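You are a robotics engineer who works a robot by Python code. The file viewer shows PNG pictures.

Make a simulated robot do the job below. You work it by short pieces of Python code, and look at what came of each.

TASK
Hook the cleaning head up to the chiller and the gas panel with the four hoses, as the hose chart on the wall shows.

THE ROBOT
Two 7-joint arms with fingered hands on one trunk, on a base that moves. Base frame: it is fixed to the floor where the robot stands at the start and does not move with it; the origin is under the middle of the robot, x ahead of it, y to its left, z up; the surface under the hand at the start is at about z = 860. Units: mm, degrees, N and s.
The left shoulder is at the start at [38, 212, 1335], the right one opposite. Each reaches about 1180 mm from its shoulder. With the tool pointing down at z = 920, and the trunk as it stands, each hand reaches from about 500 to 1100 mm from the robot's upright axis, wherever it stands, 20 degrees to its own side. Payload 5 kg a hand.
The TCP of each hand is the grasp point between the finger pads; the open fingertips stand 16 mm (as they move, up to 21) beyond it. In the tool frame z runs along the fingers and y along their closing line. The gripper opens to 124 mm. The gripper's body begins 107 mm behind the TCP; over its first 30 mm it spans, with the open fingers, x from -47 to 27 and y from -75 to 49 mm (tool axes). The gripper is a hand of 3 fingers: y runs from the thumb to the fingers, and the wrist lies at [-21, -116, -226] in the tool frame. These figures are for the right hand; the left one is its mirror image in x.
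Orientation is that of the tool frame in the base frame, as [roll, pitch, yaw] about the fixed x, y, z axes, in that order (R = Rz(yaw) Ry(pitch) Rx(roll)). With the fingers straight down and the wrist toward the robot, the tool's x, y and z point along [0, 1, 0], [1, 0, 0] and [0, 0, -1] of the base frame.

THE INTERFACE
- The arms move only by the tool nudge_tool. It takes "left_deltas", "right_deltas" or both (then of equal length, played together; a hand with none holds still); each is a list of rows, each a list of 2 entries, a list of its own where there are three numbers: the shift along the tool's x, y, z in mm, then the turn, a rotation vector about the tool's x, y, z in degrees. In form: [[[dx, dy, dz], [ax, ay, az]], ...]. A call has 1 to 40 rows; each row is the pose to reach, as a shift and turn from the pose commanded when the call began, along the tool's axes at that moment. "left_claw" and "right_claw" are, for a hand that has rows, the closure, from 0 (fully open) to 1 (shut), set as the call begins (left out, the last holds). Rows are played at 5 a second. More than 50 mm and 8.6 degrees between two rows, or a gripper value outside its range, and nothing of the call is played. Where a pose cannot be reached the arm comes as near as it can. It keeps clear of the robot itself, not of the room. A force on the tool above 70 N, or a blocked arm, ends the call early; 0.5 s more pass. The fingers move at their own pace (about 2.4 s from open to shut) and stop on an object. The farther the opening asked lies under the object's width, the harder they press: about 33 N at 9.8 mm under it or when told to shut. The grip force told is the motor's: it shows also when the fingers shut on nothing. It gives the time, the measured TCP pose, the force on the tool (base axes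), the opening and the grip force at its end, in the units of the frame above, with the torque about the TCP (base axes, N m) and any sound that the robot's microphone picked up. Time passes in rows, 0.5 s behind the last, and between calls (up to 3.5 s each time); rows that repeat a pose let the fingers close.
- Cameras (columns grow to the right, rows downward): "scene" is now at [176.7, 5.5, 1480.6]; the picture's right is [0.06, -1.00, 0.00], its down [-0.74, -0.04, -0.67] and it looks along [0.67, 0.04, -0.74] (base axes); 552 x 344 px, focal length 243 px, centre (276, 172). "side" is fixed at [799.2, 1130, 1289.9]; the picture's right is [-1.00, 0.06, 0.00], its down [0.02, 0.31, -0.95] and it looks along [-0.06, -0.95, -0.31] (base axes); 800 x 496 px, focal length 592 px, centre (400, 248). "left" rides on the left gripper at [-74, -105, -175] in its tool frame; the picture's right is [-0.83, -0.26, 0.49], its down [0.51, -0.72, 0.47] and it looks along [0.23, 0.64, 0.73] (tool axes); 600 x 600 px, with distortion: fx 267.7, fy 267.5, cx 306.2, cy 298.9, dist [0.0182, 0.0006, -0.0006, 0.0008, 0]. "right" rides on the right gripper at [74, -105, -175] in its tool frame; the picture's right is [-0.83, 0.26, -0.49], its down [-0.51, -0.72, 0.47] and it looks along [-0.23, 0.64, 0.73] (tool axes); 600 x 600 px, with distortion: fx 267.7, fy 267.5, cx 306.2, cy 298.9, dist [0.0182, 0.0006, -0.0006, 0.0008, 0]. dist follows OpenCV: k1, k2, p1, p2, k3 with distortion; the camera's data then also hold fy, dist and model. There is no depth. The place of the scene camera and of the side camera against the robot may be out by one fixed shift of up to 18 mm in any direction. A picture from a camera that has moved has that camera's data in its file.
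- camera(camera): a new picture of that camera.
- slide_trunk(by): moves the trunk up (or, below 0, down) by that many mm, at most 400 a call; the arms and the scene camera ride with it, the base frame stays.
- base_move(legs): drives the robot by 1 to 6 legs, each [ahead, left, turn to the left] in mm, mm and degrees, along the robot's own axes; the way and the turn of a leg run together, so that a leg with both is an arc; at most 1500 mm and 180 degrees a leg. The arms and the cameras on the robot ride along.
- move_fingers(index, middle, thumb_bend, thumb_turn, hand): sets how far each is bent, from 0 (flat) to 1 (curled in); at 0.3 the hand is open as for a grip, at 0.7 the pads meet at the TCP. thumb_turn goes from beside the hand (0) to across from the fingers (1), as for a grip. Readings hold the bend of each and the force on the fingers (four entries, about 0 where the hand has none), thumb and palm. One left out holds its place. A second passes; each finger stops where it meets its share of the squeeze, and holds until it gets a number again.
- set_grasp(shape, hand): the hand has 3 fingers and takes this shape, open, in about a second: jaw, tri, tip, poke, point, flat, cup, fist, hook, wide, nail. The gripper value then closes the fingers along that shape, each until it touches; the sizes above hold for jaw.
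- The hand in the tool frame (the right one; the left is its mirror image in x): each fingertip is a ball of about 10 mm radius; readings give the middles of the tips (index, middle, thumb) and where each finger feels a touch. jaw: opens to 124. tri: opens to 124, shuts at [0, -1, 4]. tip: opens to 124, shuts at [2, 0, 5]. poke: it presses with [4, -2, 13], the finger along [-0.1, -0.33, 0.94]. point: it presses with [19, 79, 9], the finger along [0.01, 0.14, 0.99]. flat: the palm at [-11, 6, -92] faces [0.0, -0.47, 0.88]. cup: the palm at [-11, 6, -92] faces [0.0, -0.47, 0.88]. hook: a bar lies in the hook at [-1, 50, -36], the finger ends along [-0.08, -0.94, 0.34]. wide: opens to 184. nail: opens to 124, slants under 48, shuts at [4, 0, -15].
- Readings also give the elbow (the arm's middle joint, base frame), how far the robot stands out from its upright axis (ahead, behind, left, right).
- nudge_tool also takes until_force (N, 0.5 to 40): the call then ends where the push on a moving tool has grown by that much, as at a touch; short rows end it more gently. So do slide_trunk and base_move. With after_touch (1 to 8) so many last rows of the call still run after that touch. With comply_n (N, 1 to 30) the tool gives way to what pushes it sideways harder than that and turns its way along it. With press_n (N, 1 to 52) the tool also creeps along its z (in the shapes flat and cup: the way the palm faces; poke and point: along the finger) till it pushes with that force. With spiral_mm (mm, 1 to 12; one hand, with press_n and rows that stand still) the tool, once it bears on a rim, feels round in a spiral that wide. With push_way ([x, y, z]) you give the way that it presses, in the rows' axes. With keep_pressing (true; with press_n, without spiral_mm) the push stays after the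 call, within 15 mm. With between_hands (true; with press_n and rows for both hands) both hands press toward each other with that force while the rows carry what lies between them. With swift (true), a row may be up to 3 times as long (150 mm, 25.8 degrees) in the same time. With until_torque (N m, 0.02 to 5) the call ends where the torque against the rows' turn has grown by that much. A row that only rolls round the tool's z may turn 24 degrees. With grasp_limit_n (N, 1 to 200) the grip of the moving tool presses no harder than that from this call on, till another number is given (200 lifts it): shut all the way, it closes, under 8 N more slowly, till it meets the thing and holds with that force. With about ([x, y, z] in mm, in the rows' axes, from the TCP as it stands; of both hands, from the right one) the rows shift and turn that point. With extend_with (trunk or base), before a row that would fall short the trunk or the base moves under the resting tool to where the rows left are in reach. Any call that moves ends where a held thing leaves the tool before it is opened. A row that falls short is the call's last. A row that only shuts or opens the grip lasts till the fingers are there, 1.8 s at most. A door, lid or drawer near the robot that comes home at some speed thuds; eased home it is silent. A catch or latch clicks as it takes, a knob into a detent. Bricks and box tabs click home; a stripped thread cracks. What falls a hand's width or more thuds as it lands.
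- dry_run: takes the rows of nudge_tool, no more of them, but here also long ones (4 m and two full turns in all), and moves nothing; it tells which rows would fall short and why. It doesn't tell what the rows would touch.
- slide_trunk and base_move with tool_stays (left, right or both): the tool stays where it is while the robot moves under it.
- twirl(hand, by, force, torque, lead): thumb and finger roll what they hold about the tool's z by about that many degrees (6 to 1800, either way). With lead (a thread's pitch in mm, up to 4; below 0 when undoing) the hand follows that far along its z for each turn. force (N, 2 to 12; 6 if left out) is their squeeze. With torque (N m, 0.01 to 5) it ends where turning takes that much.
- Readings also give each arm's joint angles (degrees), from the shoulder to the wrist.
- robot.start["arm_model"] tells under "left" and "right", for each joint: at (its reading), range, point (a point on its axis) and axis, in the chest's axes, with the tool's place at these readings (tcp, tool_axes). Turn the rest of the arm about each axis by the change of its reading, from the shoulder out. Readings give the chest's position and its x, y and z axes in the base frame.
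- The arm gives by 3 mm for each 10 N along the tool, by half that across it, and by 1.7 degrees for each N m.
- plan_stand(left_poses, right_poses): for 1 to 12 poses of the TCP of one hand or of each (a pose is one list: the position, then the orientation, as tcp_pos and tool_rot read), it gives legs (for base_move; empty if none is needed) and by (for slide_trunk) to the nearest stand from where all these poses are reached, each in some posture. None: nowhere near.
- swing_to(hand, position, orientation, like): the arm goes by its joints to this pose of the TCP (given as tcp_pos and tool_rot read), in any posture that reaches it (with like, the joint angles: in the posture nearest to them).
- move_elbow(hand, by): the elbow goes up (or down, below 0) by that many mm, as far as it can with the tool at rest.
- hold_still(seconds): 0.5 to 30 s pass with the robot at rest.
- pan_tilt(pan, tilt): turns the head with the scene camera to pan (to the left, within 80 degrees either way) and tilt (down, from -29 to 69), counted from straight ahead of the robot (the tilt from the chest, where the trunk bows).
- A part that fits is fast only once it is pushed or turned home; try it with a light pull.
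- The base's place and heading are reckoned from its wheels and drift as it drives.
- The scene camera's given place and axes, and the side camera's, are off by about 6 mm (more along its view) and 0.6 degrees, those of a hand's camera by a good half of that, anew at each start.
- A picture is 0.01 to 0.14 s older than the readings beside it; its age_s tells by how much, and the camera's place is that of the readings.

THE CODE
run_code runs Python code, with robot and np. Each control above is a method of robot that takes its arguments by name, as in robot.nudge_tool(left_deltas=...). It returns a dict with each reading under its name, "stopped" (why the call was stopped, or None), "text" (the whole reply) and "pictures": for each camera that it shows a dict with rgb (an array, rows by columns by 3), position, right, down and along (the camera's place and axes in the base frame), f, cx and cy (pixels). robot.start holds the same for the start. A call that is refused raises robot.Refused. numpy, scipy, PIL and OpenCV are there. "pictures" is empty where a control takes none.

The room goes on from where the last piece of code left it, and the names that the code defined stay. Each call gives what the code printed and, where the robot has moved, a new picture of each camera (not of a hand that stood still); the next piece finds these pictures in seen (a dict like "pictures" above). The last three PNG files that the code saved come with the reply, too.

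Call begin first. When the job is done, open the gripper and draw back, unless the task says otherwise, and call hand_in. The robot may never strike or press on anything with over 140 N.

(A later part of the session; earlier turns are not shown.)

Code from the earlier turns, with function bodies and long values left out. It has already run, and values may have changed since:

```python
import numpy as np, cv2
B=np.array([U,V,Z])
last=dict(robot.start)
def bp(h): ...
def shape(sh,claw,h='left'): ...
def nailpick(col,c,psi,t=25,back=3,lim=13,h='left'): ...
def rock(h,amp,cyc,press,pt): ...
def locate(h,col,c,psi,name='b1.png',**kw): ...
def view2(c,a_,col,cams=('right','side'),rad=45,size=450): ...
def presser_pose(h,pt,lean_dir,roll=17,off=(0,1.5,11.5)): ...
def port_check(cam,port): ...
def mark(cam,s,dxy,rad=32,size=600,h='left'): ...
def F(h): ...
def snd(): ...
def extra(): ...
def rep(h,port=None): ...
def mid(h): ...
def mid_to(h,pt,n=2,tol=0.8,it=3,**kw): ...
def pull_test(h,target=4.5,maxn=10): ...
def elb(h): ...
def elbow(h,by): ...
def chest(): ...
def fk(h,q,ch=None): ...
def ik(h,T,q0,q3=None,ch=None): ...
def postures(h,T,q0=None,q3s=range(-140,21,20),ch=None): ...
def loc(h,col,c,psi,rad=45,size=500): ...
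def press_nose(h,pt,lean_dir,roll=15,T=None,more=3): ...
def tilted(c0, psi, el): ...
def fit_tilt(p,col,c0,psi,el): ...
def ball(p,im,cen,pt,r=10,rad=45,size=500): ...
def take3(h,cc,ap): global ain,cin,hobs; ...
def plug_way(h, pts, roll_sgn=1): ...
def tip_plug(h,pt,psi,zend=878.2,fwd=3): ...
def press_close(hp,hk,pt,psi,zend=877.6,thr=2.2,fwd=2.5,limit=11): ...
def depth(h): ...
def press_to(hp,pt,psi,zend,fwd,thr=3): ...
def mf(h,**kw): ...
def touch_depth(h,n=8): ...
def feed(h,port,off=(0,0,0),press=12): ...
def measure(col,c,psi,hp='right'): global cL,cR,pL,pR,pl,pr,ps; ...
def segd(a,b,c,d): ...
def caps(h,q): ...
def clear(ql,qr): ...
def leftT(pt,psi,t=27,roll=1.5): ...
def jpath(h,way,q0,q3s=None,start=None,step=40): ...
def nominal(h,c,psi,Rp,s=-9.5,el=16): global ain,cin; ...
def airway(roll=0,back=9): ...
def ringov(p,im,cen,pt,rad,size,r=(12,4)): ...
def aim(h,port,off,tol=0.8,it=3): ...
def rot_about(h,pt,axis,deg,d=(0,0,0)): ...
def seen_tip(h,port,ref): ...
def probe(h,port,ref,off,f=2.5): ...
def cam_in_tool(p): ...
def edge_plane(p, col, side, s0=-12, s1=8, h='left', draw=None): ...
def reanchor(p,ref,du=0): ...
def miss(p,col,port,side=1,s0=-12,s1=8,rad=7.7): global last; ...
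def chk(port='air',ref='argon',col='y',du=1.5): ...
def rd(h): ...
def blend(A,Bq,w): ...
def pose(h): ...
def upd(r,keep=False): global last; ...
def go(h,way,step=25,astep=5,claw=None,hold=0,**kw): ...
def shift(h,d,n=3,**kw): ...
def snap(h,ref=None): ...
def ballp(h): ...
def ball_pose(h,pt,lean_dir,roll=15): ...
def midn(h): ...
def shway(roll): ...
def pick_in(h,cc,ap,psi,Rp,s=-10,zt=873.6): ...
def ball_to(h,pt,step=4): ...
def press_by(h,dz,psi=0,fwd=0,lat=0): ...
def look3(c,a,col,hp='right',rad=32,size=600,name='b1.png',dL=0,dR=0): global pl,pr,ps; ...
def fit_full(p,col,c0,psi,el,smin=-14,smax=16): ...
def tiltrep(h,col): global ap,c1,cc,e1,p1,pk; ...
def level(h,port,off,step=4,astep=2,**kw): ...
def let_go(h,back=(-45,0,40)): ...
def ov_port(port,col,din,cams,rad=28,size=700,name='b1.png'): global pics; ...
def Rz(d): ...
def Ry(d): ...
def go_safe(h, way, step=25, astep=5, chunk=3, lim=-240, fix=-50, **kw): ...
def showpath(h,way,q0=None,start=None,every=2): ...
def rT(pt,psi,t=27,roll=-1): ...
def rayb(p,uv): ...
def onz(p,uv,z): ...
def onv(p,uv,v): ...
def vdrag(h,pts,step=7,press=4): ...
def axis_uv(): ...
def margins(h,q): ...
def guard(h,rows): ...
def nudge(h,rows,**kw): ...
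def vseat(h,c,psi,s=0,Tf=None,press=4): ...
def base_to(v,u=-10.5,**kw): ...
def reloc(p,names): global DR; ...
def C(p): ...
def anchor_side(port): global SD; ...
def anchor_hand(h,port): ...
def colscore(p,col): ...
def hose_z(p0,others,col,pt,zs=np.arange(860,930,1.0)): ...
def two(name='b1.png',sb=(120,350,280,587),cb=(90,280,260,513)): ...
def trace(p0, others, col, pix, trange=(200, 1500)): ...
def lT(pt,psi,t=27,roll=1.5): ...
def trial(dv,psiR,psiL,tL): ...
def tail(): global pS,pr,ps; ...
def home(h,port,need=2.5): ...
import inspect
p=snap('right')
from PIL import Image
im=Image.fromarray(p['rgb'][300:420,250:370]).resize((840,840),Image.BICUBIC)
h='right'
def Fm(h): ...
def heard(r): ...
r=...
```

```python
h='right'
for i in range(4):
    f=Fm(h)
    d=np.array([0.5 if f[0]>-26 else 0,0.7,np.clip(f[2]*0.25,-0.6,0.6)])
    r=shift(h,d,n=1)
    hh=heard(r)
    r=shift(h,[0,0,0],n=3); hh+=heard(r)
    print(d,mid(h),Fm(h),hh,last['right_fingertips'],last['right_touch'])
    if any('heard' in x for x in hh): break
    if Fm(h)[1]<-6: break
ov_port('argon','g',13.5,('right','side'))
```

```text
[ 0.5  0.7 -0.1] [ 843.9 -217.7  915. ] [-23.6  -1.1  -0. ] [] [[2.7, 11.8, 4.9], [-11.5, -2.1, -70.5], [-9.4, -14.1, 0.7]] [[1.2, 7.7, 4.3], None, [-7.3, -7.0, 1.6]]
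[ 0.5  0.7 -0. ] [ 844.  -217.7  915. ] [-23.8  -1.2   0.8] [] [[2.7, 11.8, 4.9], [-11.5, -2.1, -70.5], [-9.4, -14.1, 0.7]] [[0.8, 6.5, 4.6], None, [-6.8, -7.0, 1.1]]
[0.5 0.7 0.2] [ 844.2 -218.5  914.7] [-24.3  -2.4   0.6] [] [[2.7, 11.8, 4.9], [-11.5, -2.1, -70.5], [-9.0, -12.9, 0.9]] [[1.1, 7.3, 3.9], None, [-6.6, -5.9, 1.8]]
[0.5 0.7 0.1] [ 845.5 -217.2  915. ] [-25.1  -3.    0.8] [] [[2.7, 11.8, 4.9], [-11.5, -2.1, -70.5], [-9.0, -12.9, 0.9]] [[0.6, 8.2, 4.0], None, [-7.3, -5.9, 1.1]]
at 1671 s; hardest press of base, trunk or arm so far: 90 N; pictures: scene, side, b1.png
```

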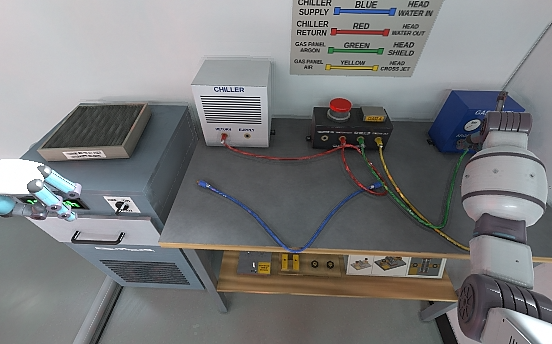

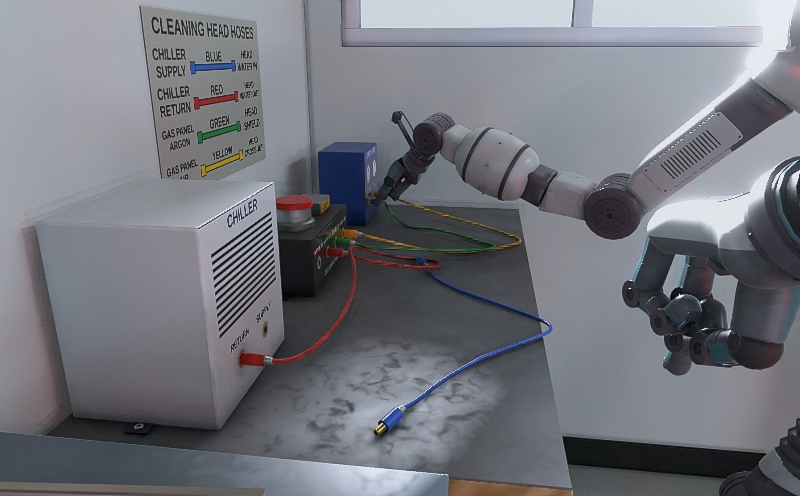

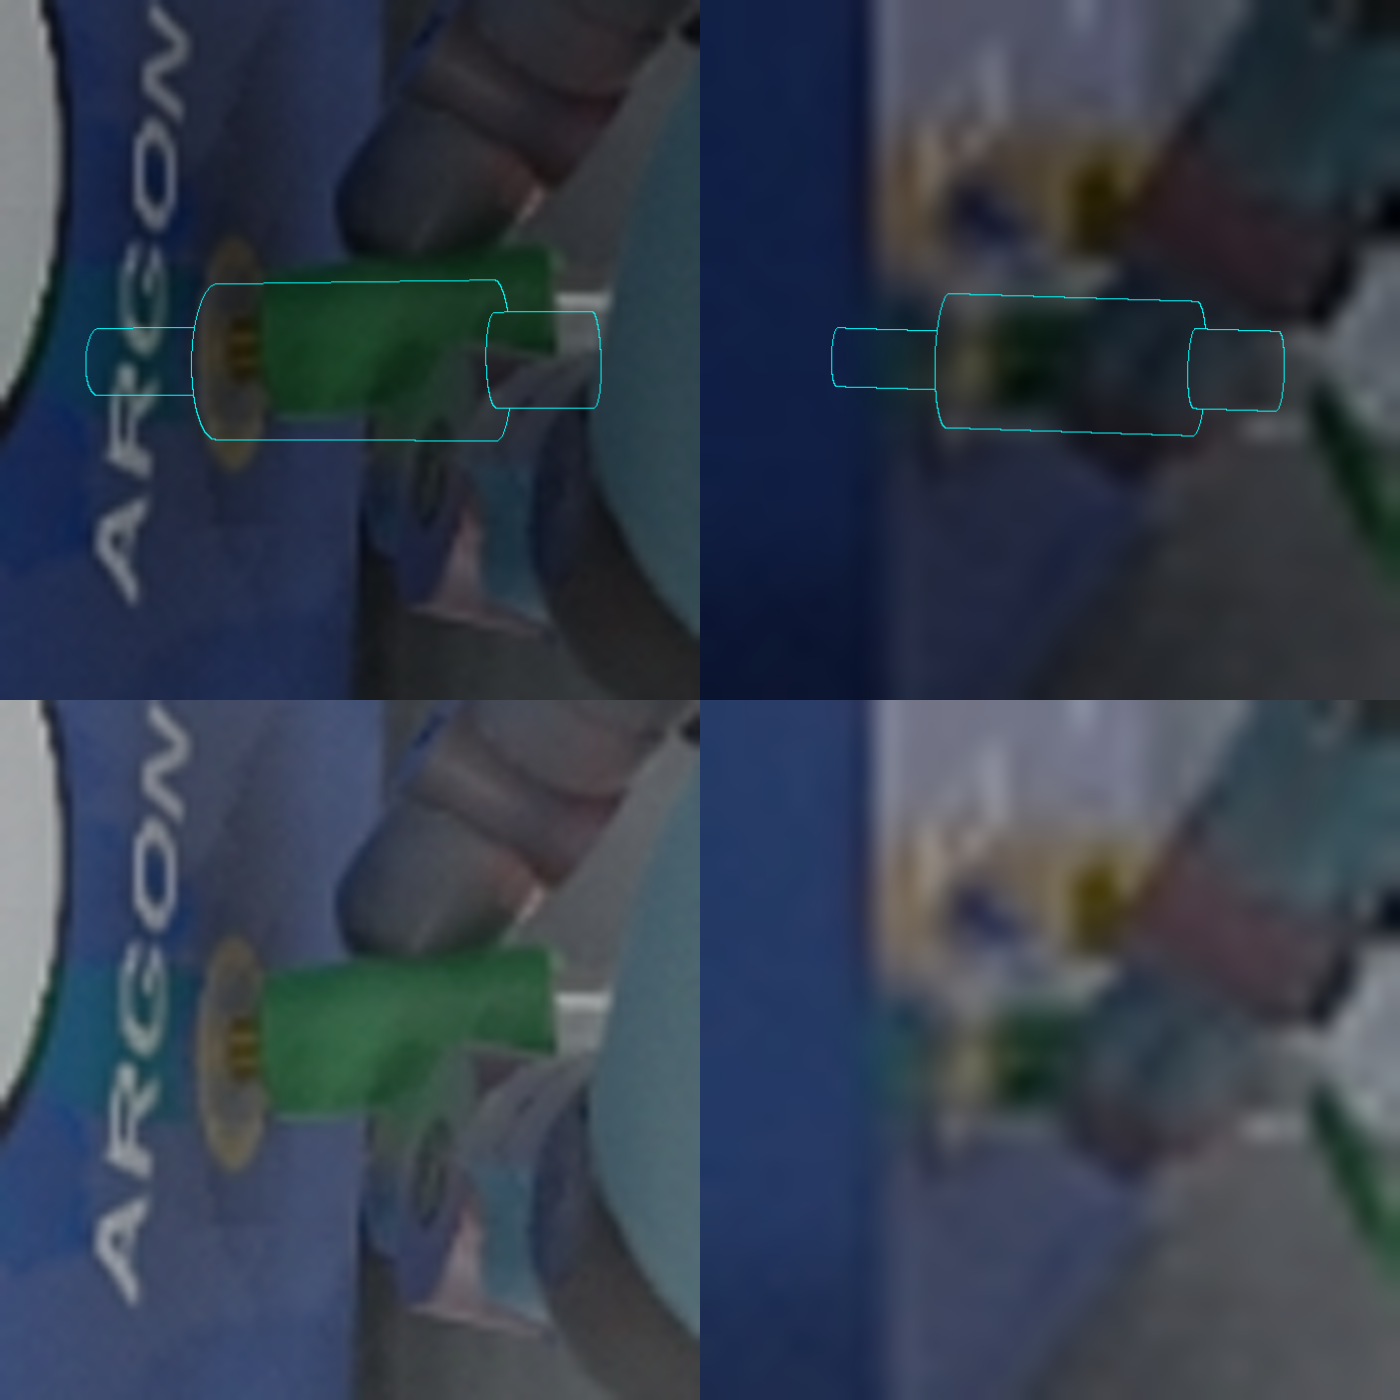

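```python
h='right'
for i in range(4):
    f=Fm(h)
    d=np.array([0.3 if f[0]>-26 else 0,0.8,np.clip(f[2]*0.25,-0.6,0.6)])
    r=shift(h,d,n=1)
    hh=heard(r)
    r=shift(h,[0,0,0],n=3); hh+=heard(r)
    print(d,mid(h),Fm(h),hh,last['right_fingertips'],last['right_touch'],last['right_wrist_torque'])
    if any('heard' in x for x in hh): break
    if Fm(h)[1]<-7: break
ov_port('argon','g',13.5,('right','side'))
```

```text
[0.3 0.8 0.2] [ 845.9 -217.2  914.6] [-24.6  -4.4  -0.3] [] [[3.1, 13.4, 5.4], [-11.5, -2.1, -70.5], [-9.9, -13.1, 1.4]] [[1.0, 7.2, 4.0], None, [-7.1, -6.0, 1.0]] [-0.02, 0.14, -0.25]
[ 0.3  0.8 -0.1] [ 846.4 -217.1  914.4] [-23.1  -6.1   0.5] [] [[3.1, 13.4, 5.4], [-11.5, -2.1, -70.5], [-9.3, -13.3, 2.3]] [[0.7, 7.9, 4.6], None, [-6.2, -6.5, 0.4]] [0.0, 0.09, -0.22]
[0.3 0.8 0.1] [ 845.1 -216.9  914.9] [-24.6  -6.    0.5] [] [[3.1, 13.4, 5.4], [-11.5, -2.1, -70.5], [-9.9, -13.2, -0.1]] [[0.6, 7.8, 5.1], None, [-8.5, -6.4, 0.8]] [0.01, 0.1, -0.26]
[0.3 0.8 0.1] [ 849.5 -216.4  915.5] [-17.1  -8.3   1.3] ['heard: snap'] [[3.1, 13.4, 5.4], [-11.5, -2.1, -70.5], [-7.0, -13.3, 1.1]] [[1.1, 8.6, 4.9], None, [-7.3, -5.6, 0.1]] [-0.01, 0.02, -0.27]
at 1677 s; hardest press of base, trunk or arm so far: 90 N; pictures: scene, right, side, b1.png
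```

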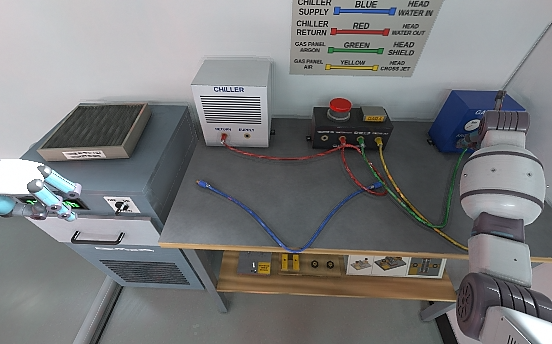

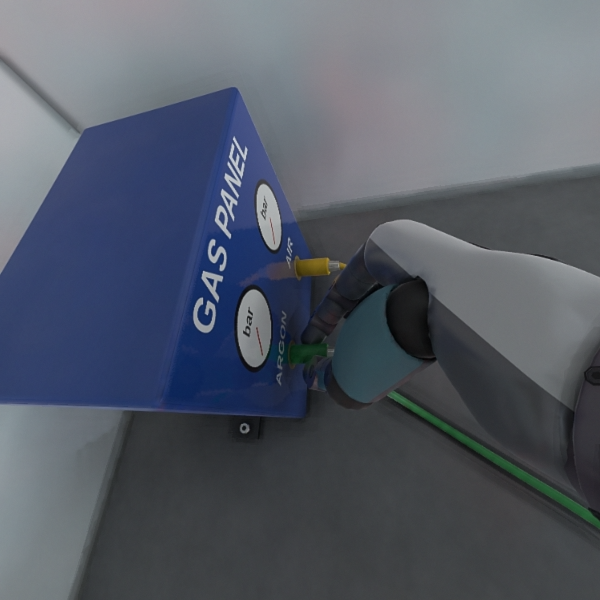

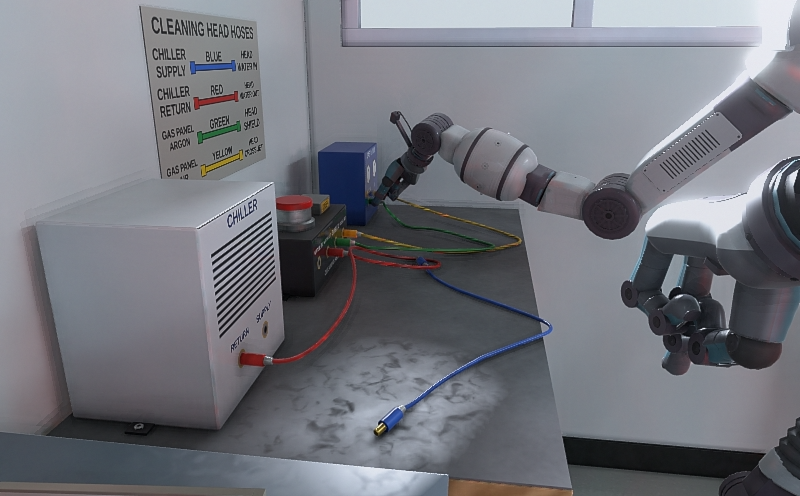

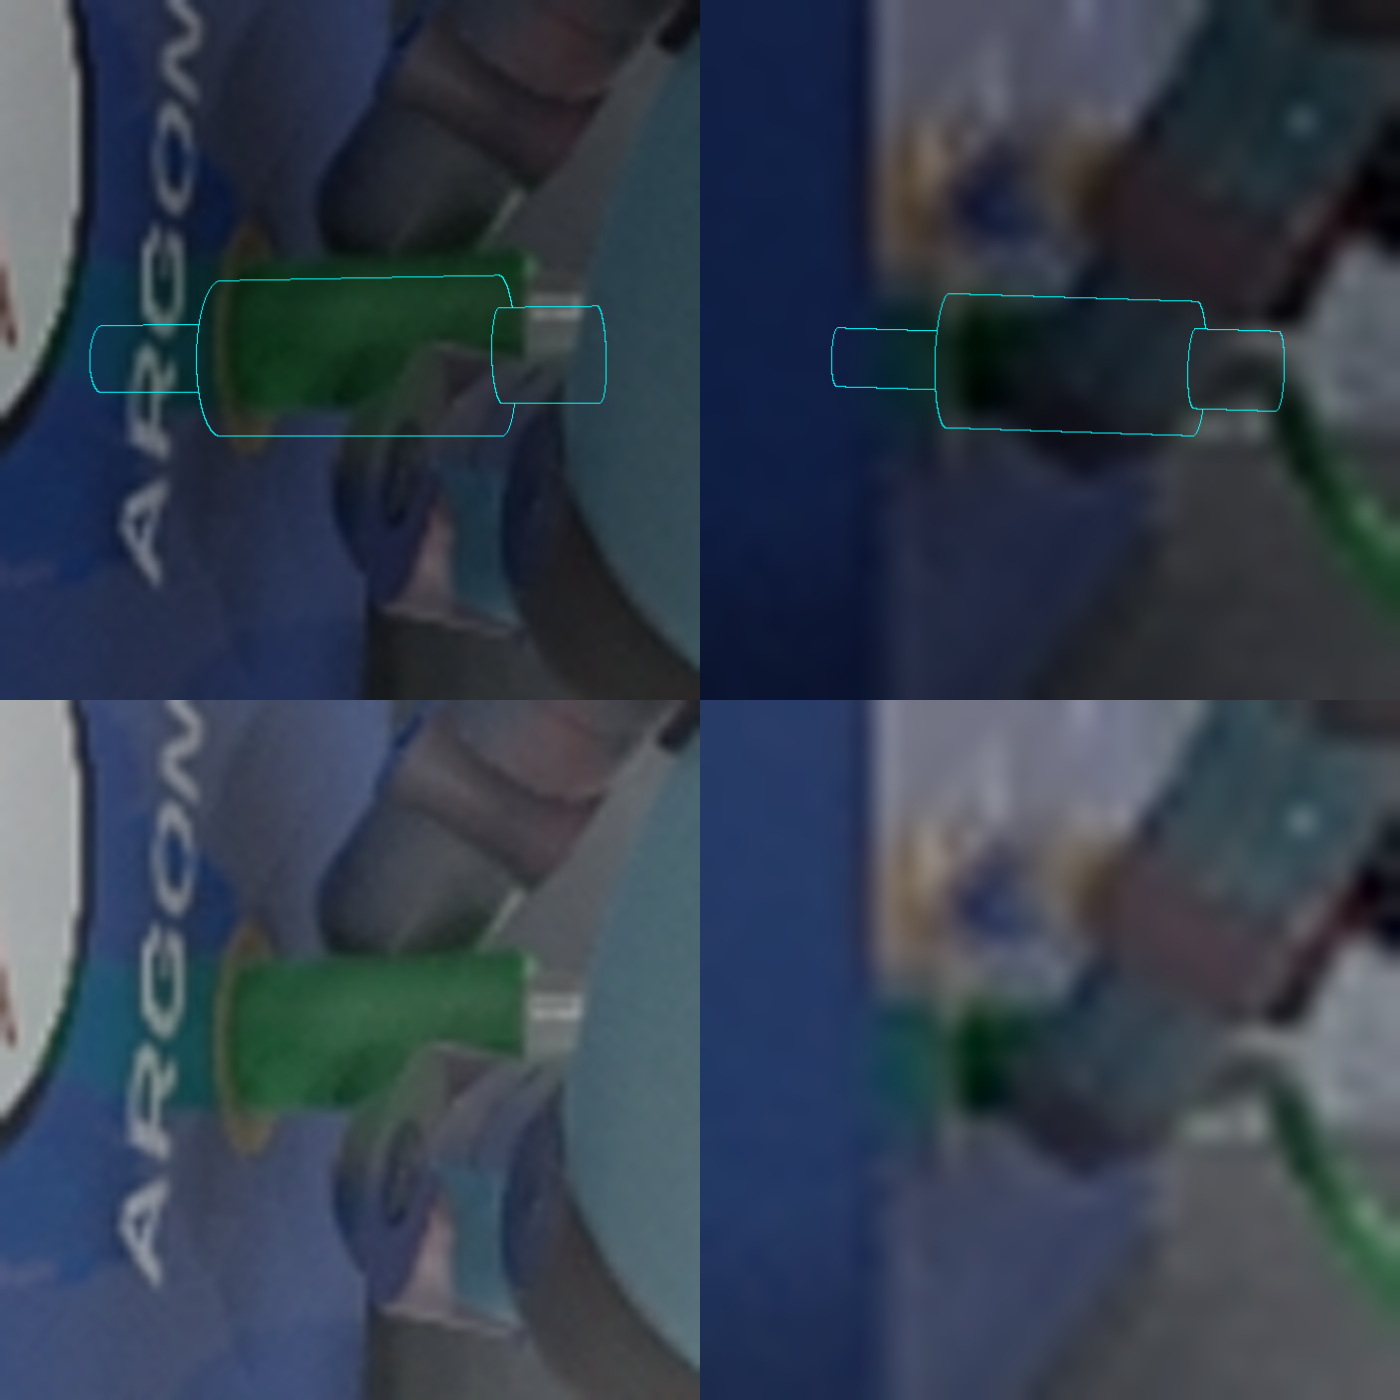

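```python
h='right'
r=shift(h,[-3,-3.5,0],n=3); r=shift(h,[0,0,0],n=3); print(mid(h),Fm(h),heard(r))
r=shift(h,[-1.5,np.clip(Fm(h)[1]*0.5,-2,2),np.clip(Fm(h)[2]*0.3,-1,1)],n=2); r=shift(h,[0,0,0],n=3); print(mid(h),Fm(h),heard(r))
pull_test(h)
ov_port('argon','g',13.5,('right','side'))
```

```text
[ 849.1 -216.9  915.3] [-10.5  -4.    1.7] []
[ 848.8 -217.2  915.9] [-9.8  1.   0.5] []
 pull F [ 2.7 -3.8  1.2] mid [ 848.2 -216.1  914.6] ['hardest press of base, trunk or arm so far: 90 N']
 pull F [ 6.5 -4.   0.5] mid [ 847.6 -215.6  913.8] ['hardest press of base, trunk or arm so far: 90 N']
at 1681 s; hardest press of base, trunk or arm so far: 90 N; pictures: scene, side, b1.png
```

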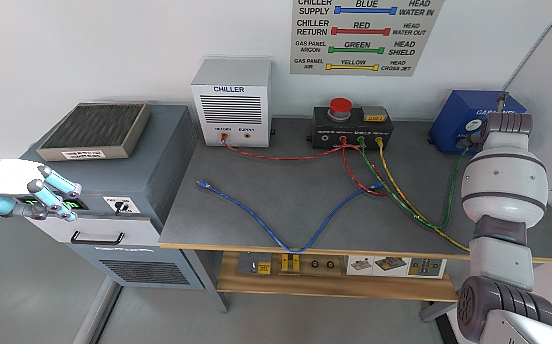

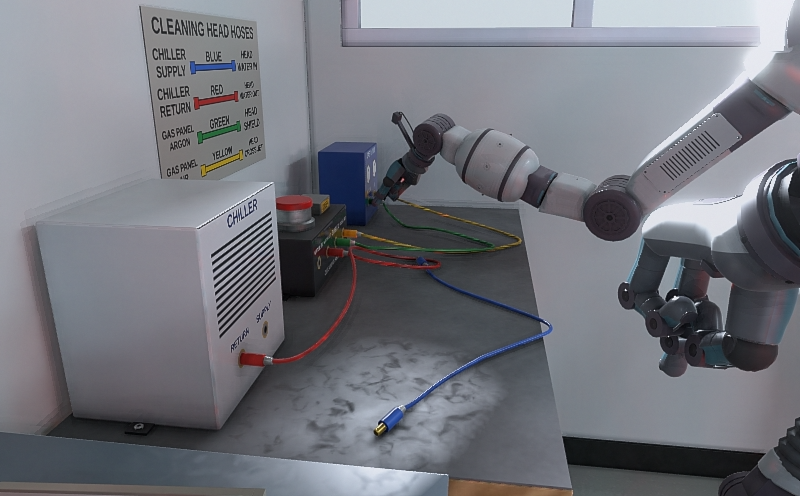

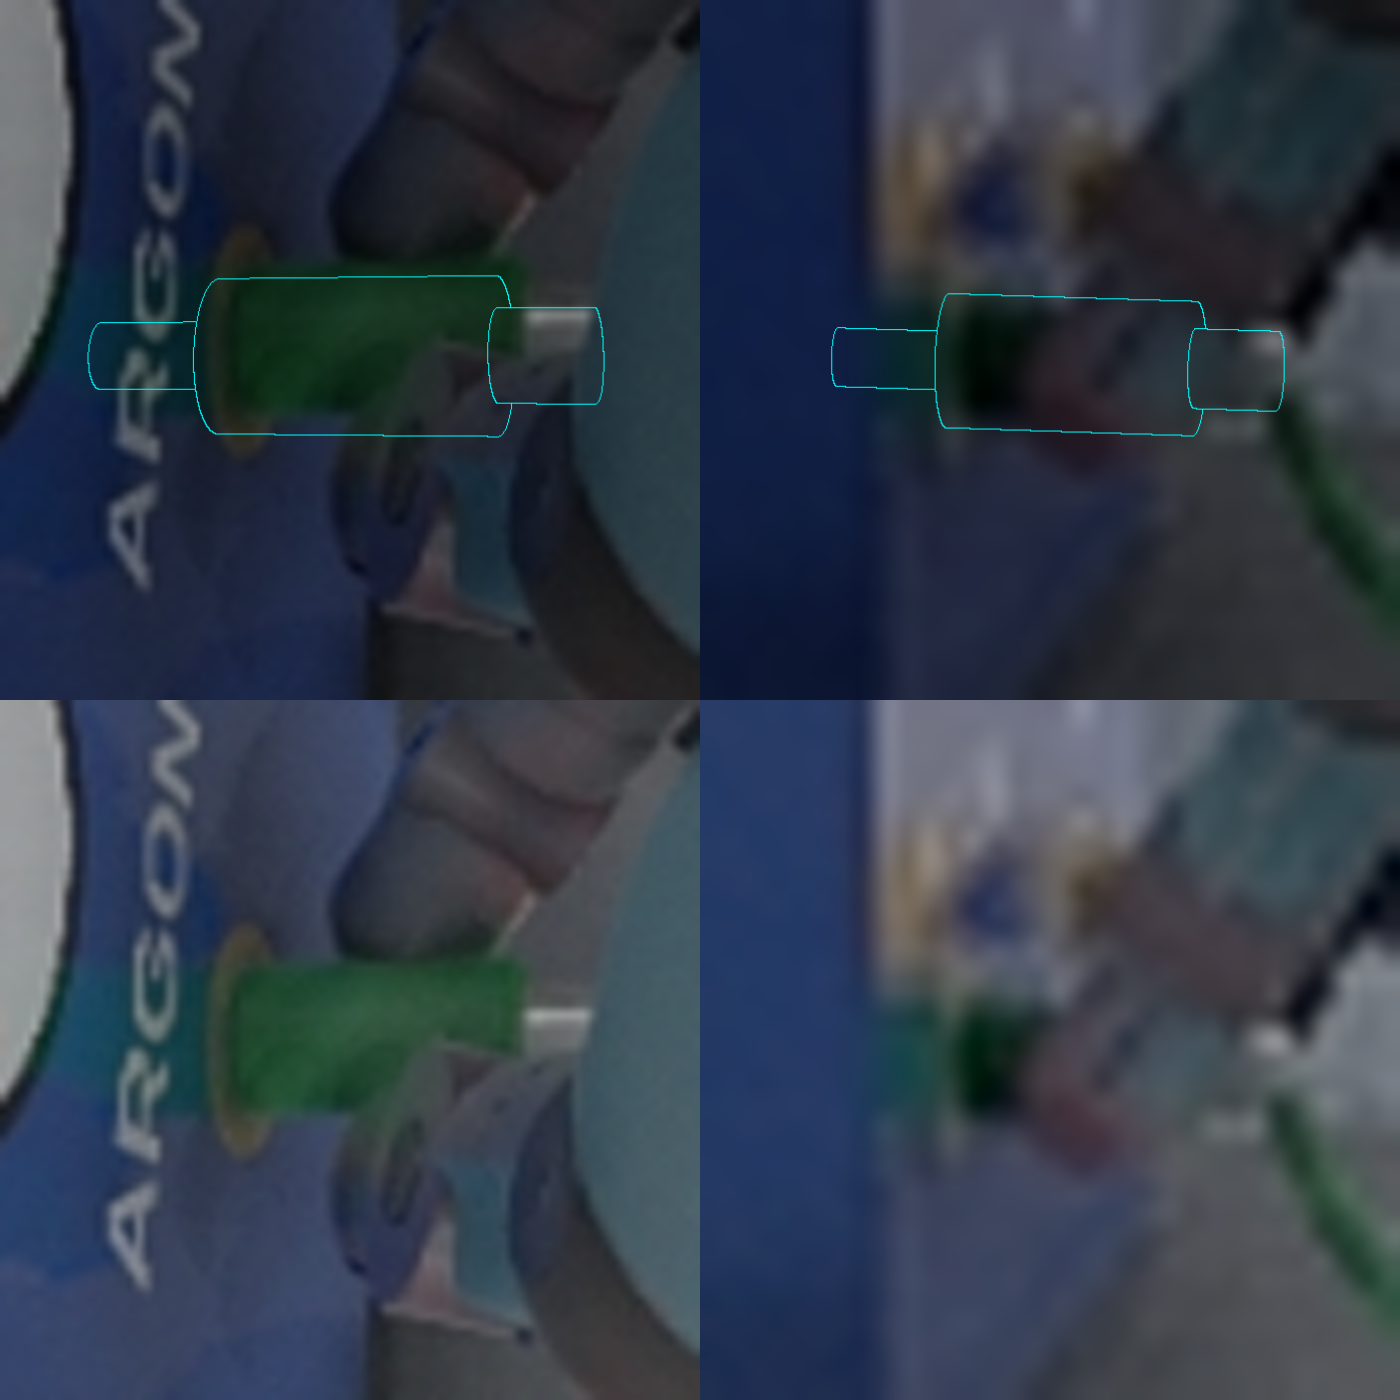

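```python
h='right'
r=shift(h,[1.5,-1,0],n=2)
let_go(h)
print(mid(h),F(h))
ov_port('argon','g',13.5,('right','side'))
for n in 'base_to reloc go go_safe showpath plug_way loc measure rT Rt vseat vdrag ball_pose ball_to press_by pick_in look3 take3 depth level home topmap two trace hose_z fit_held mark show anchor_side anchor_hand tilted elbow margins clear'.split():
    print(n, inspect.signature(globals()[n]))
```

```text
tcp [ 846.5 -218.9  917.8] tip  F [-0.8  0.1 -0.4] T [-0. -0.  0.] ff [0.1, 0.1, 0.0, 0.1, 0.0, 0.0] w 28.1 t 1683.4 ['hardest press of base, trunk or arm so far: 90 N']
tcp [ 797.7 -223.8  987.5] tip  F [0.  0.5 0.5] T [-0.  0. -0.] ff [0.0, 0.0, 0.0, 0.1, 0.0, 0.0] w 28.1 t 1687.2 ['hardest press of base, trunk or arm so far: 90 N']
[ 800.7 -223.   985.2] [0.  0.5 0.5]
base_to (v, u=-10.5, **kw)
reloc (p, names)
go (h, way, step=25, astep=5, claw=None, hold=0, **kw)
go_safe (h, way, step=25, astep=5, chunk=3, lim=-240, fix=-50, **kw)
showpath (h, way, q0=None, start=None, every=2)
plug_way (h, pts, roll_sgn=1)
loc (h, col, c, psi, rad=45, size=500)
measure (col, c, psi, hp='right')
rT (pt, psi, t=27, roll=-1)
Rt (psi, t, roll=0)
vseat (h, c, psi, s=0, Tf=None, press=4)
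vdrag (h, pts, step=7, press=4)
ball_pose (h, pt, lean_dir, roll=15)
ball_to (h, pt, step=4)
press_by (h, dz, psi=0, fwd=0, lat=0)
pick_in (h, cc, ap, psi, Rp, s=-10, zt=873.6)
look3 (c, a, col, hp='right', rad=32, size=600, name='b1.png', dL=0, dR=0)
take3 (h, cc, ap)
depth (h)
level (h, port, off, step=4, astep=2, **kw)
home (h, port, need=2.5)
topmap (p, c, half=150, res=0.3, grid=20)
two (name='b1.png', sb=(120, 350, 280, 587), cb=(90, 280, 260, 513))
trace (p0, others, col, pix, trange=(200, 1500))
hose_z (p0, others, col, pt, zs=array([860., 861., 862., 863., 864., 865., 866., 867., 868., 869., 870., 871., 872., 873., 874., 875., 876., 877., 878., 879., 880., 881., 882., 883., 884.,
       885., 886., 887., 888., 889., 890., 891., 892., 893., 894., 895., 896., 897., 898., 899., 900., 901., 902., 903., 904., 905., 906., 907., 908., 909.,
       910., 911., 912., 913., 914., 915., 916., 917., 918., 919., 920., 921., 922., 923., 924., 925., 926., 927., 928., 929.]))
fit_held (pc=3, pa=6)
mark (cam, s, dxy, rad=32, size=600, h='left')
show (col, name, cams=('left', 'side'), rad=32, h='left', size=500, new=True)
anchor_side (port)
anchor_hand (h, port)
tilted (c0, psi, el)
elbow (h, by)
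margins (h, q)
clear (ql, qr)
at 1687 s; hardest press of base, trunk or arm so far: 90 N; pictures: scene, right, side, b1.png
```

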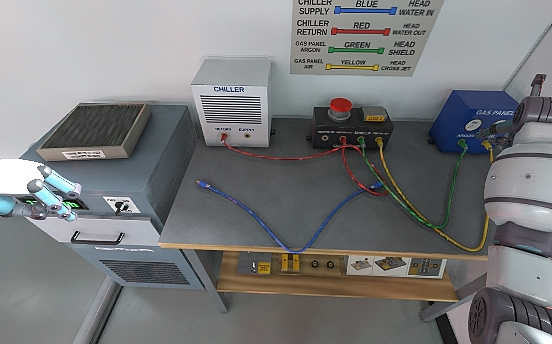

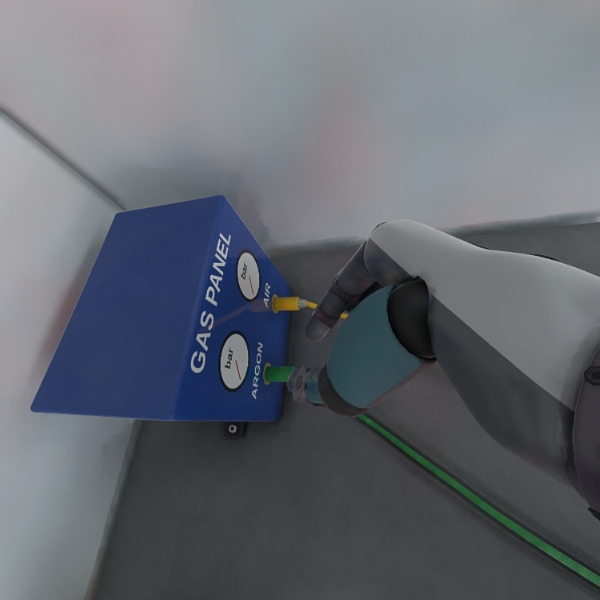

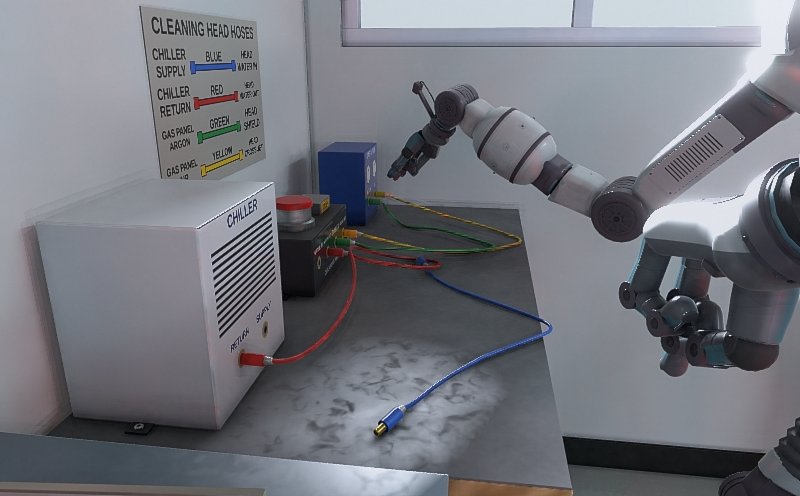

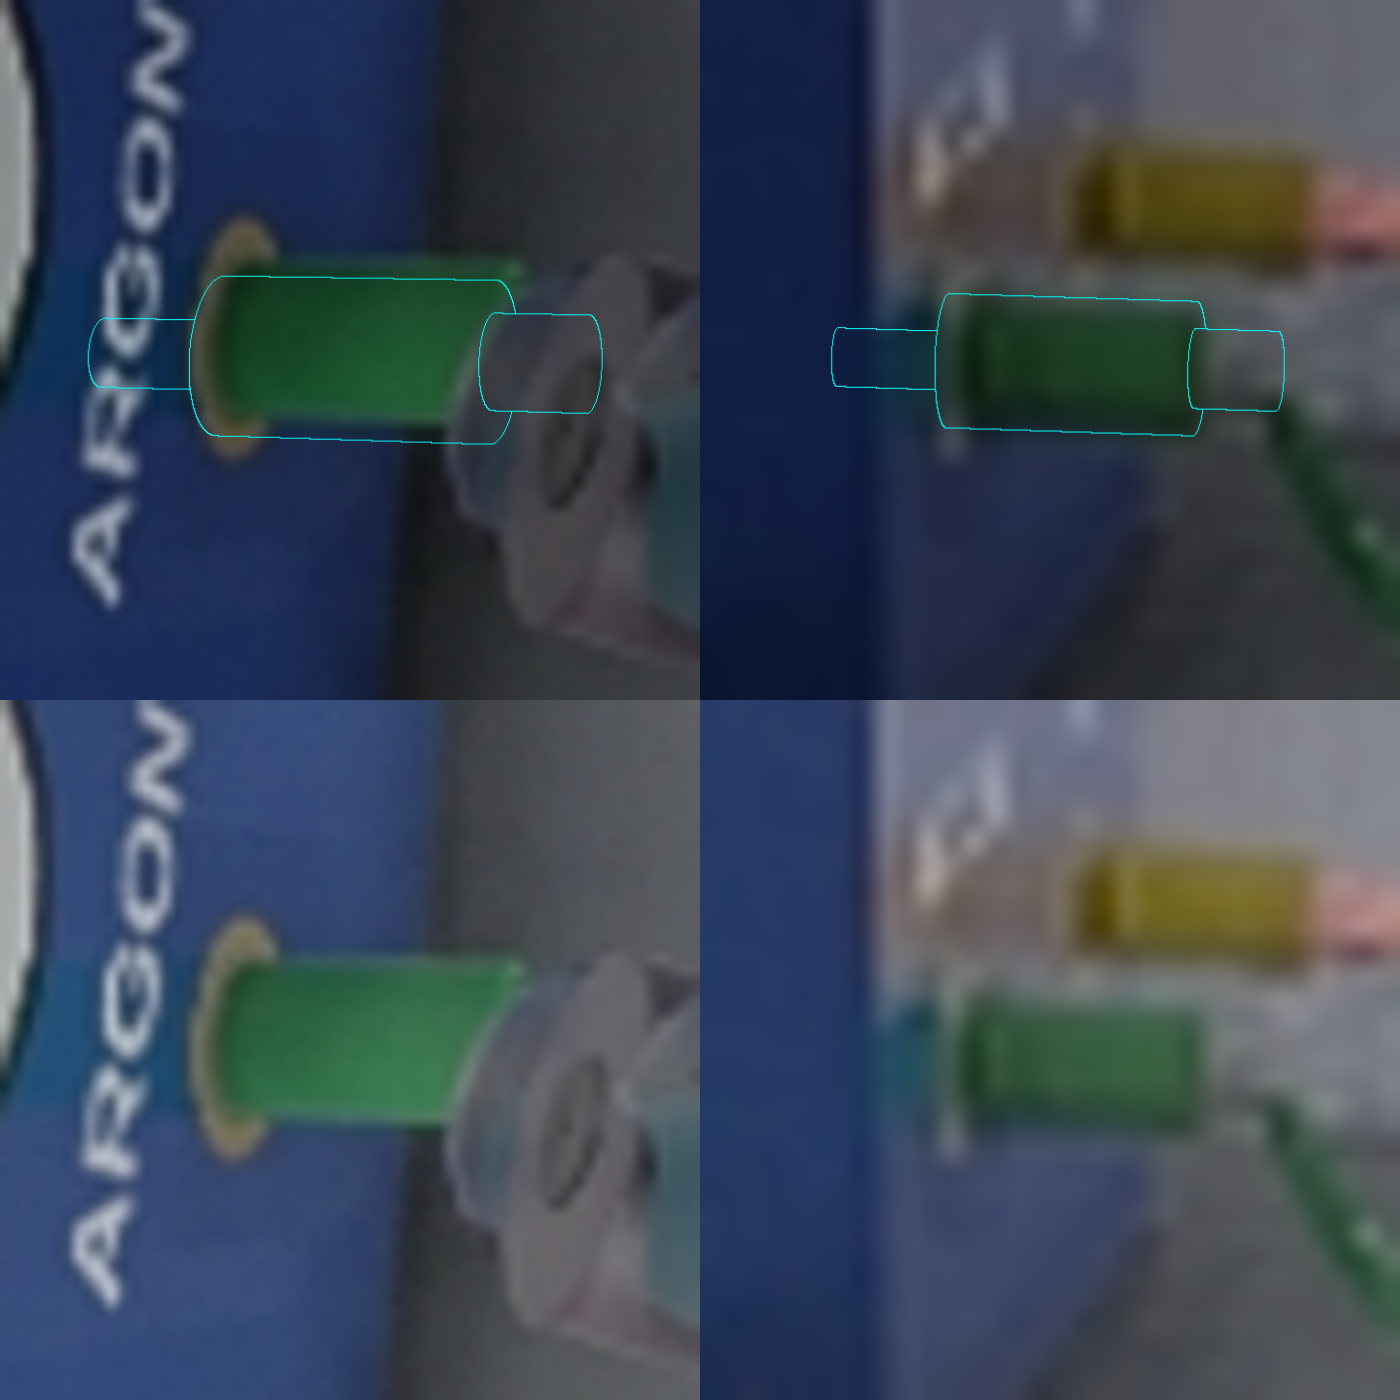

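```python
print(bp('right')); print(bp('left')); print(axis_uv())
way=[rT([700,-100,1010],20), rT([640,150,1000],50)]
print(way[0])
showpath('right',way)
two()
```

```text
(array([ 798.3, -223.4,  988.2]), array([[ 0.7, -0.1,  0.7],
       [-0.3, -0.9,  0.2],
       [ 0.6, -0.3, -0.7]]))
(array([ 420.5,  839.9, 1059.7]), array([[ 1. ,  0.3,  0.1],
       [ 0.3, -0.9, -0.2],
       [-0. ,  0.3, -1. ]]))
[-14.9 403.3]
(array([ 697. , -100.5, 1013. ]), array([[ 0.9,  0.3,  0.4],
       [ 0.2, -1. ,  0.1],
       [ 0.5,  0. , -0.9]]))
[44, 23, 14, 92, -2, -86, 91] 0.0 tcp [ 778. -199.  993.] elb [253.  -8. 962.] wr [ 623. -120. 1179.]
[39, 25, 10, 102, -1, -91, 84] 0.0 tcp [ 737. -150. 1003.] elb [217. -23. 950.] wr [ 585.  -70. 1191.]
[35, 28, 5, 111, 0, -95, 77] 0.0 tcp [ 697. -101. 1013.] elb [187. -42. 947.] wr [ 548.  -19. 1203.]
[32, 27, 2, 117, 2, -96, 74] 0.0 tcp [ 680.  -30. 1010.] elb [171. -31. 934.] wr [ 521.   29. 1200.]
[31, 26, -1, 122, 4, -96, 72] 0.0 tcp [ 663.   42. 1007.] elb [161. -19. 924.] wr [ 497.   75. 1197.]
[30, 24, -6, 126, 6, -95, 70] 0.0 tcp [ 646.  113. 1004.] elb [156.  -5. 916.] wr [ 477.  121. 1194.]
[30, 24, -8, 128, 7, -95, 69] 0.0 tcp [ 638.  148. 1003.] elb [155.   2. 912.] wr [ 468.  144. 1193.]
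at 1687 s; hardest press of base, trunk or arm so far: 90 N; pictures: b1.png
```

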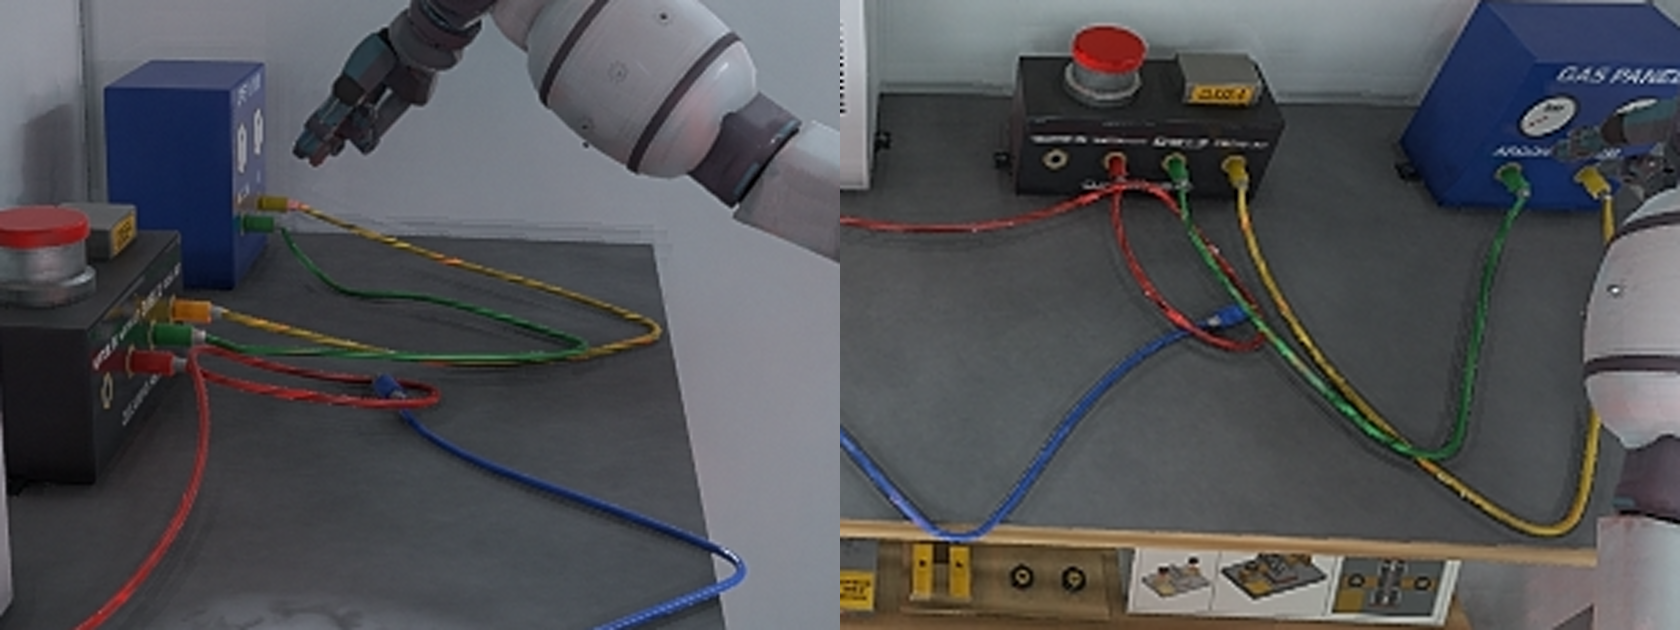

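```python
h='right'
go_safe(h,[rT([700,-90,1010],25)],claw=0.84)
elbow(h,120)
print(last['right_joint angles'],elb(h),margins(h,np.array(last['right_joint angles'])))
print(last['left_joint angles'],elb('left'))
```

```text
right uvz [ 697.7  -89.4 1013.5] F [-0.8 -0.5  0.7] w 18.7 gf 0.1 elb [179. -44. 947.] j [34, 29, 6, 112, 3, -93, 74] t 1690.3
right uvz [ 697.7  -89.4 1013.5] F [ 0.3 -0.4  0.4] w 18.7 gf 0.0 elb [ 155. -179. 1058.] j [36, 51, -13, 112, 18, -89, 97] t 1691.9
[36.1, 51.3, -12.9, 111.7, 18.5, -88.8, 97.3] [ 154.7 -178.5 1058.1] {'hip': 404, 'wall': 126, 'bench': 183}
[78.7, 103.1, -78.3, 117.4, 142.8, -53.4, -82.4] [ -28.4 1087.9 1372.7]
at 1692 s; hardest press of base, trunk or arm so far: 90 N; pictures: scene, right, side
```

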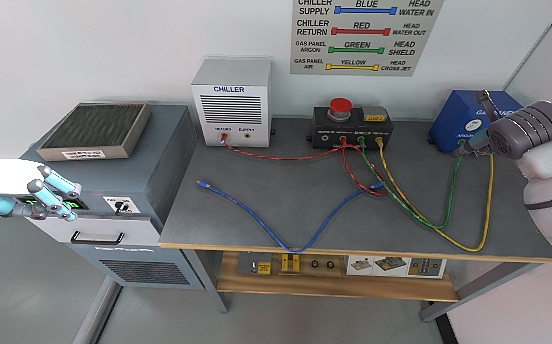

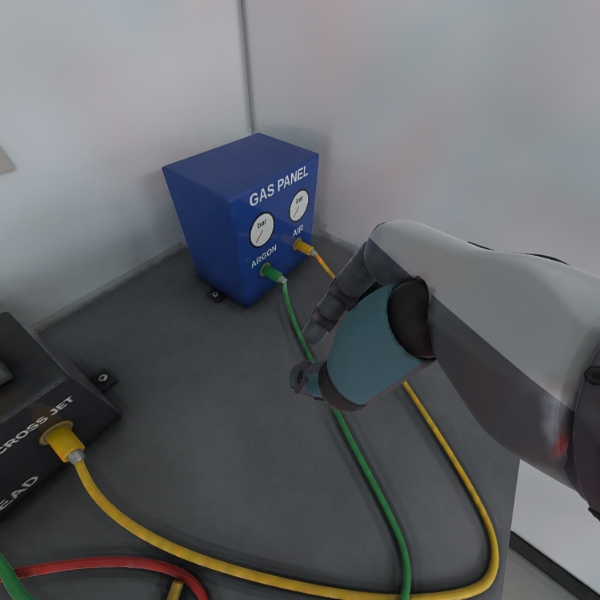

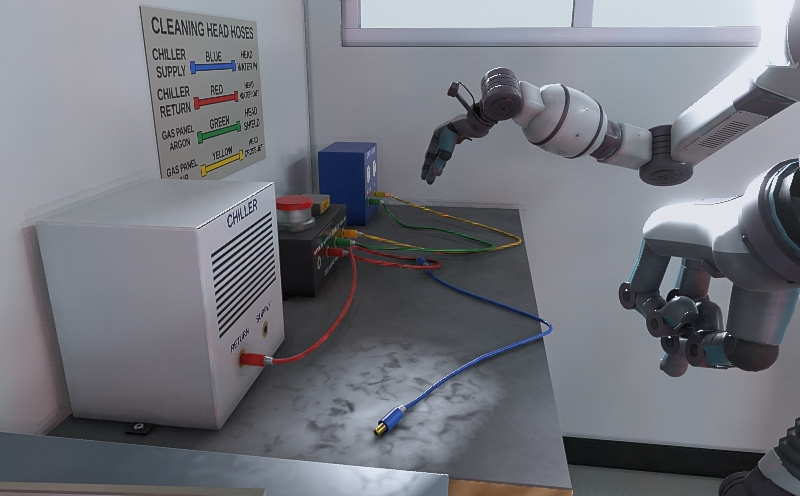

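```python
pt0=last['head pan, tilt']
r=robot.pan_tilt(pan=75,tilt=25)
p=robot.camera(camera='scene')['pictures']['scene']
Image.fromarray(p['rgb']).resize((1104,688),Image.BICUBIC).save('b1.png')
r=robot.pan_tilt(pan=pt0[0],tilt=pt0[1]); upd(r)
print(last['stands out'])
```

```text
[742.0, 260.0, 775.0, 676.0]
at 1696 s; hardest press of base, trunk or arm so far: 90 N; pictures: scene, side, b1.png
```

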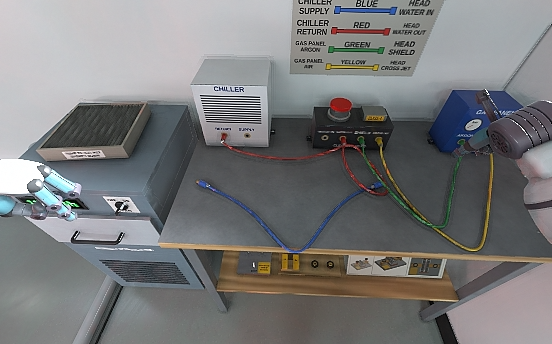

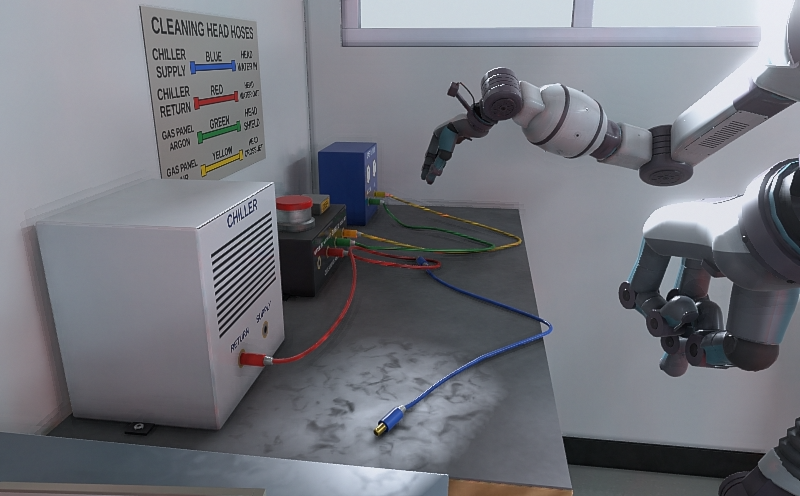

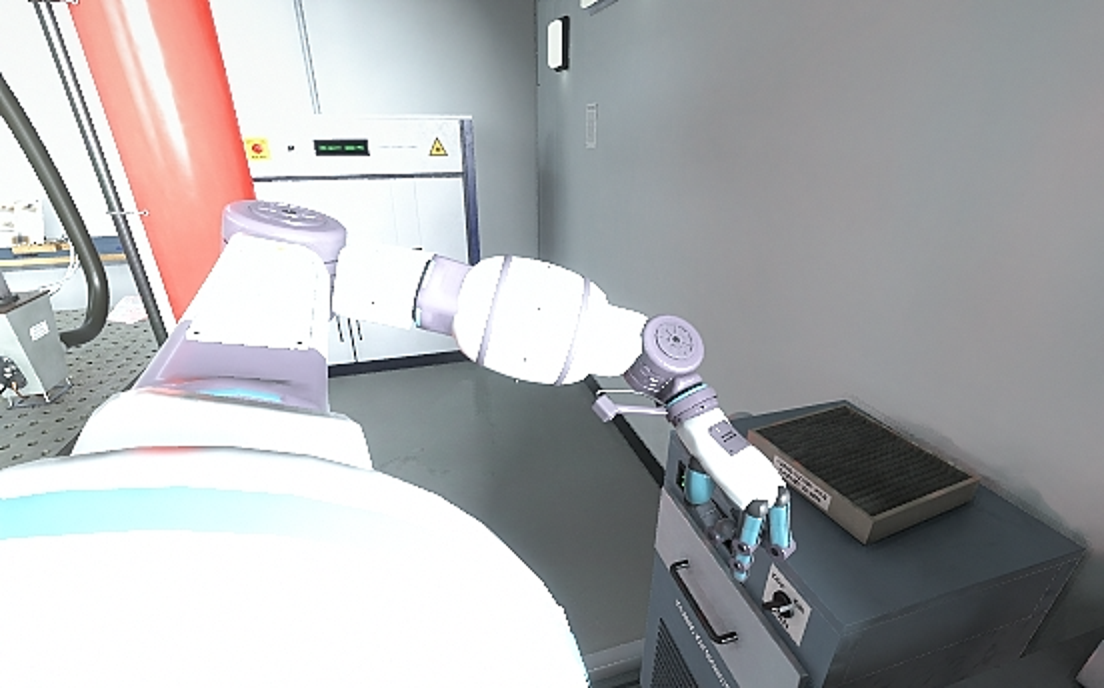

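```python
base_to(600)
print(axis_uv(), bp('right')[0], bp('left')[0], last['robot x, y, heading'])
way=[rT([700,260,1000],40), rT([720,430,1000],40)]
showpath('right',way)
```

```text
leg [  2. 197.   0.] None [ -6.8 602.8] [110.4, 592.6, -11.8] ['hardest press of base, trunk or arm so far: 90 N']
left uvz [ 424.8 1036.9 1061.7] F [-0.1 -0.4 -1. ] w 0.0 gf 0.2 elb [ -21. 1289. 1377.] j [79, 103, -78, 117, 143, -53, -82] t 1698.1
right uvz [ 701.4  105.1 1013. ] F [-0.2 -0.4 -0.1] w 18.7 gf 0.1 elb [ 157.   20. 1059.] j [36, 51, -13, 112, 18, -89, 97] t 1698.1
[ -6.8 602.8] [ 701.4  105.1 1013. ] [ 424.8 1036.9 1061.7] [110.4, 592.6, -11.8]
[37, 50, -15, 114, 18, -89, 96] 0.0 tcp [ 700.  143. 1010.] elb [ 163.   26. 1050.] wr [ 541.  201. 1200.]
[38, 47, -19, 117, 17, -89, 94] 0.0 tcp [ 698.  220. 1005.] elb [ 178.   44. 1035.] wr [ 533.  257. 1195.]
[42, 42, -25, 119, 14, -92, 94] 0.0 tcp [ 701.  292. 1003.] elb [ 207.   76. 1017.] wr [ 534.  318. 1193.]
[46, 36, -30, 118, 9, -97, 96] 0.0 tcp [ 709.  360. 1003.] elb [ 244.  121. 1000.] wr [ 542.  386. 1193.]
[49, 29, -35, 117, 4, -101, 97] 0.0 tcp [ 717.  428. 1003.] elb [278. 169. 989.] wr [ 550.  454. 1193.]
[49, 29, -35, 117, 4, -101, 97] 0.0 tcp [ 717.  428. 1003.] elb [278. 169. 989.] wr [ 550.  454. 1193.]
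at 1698 s; hardest press of base, trunk or arm so far: 90 N; pictures: scene, right, left, side
```

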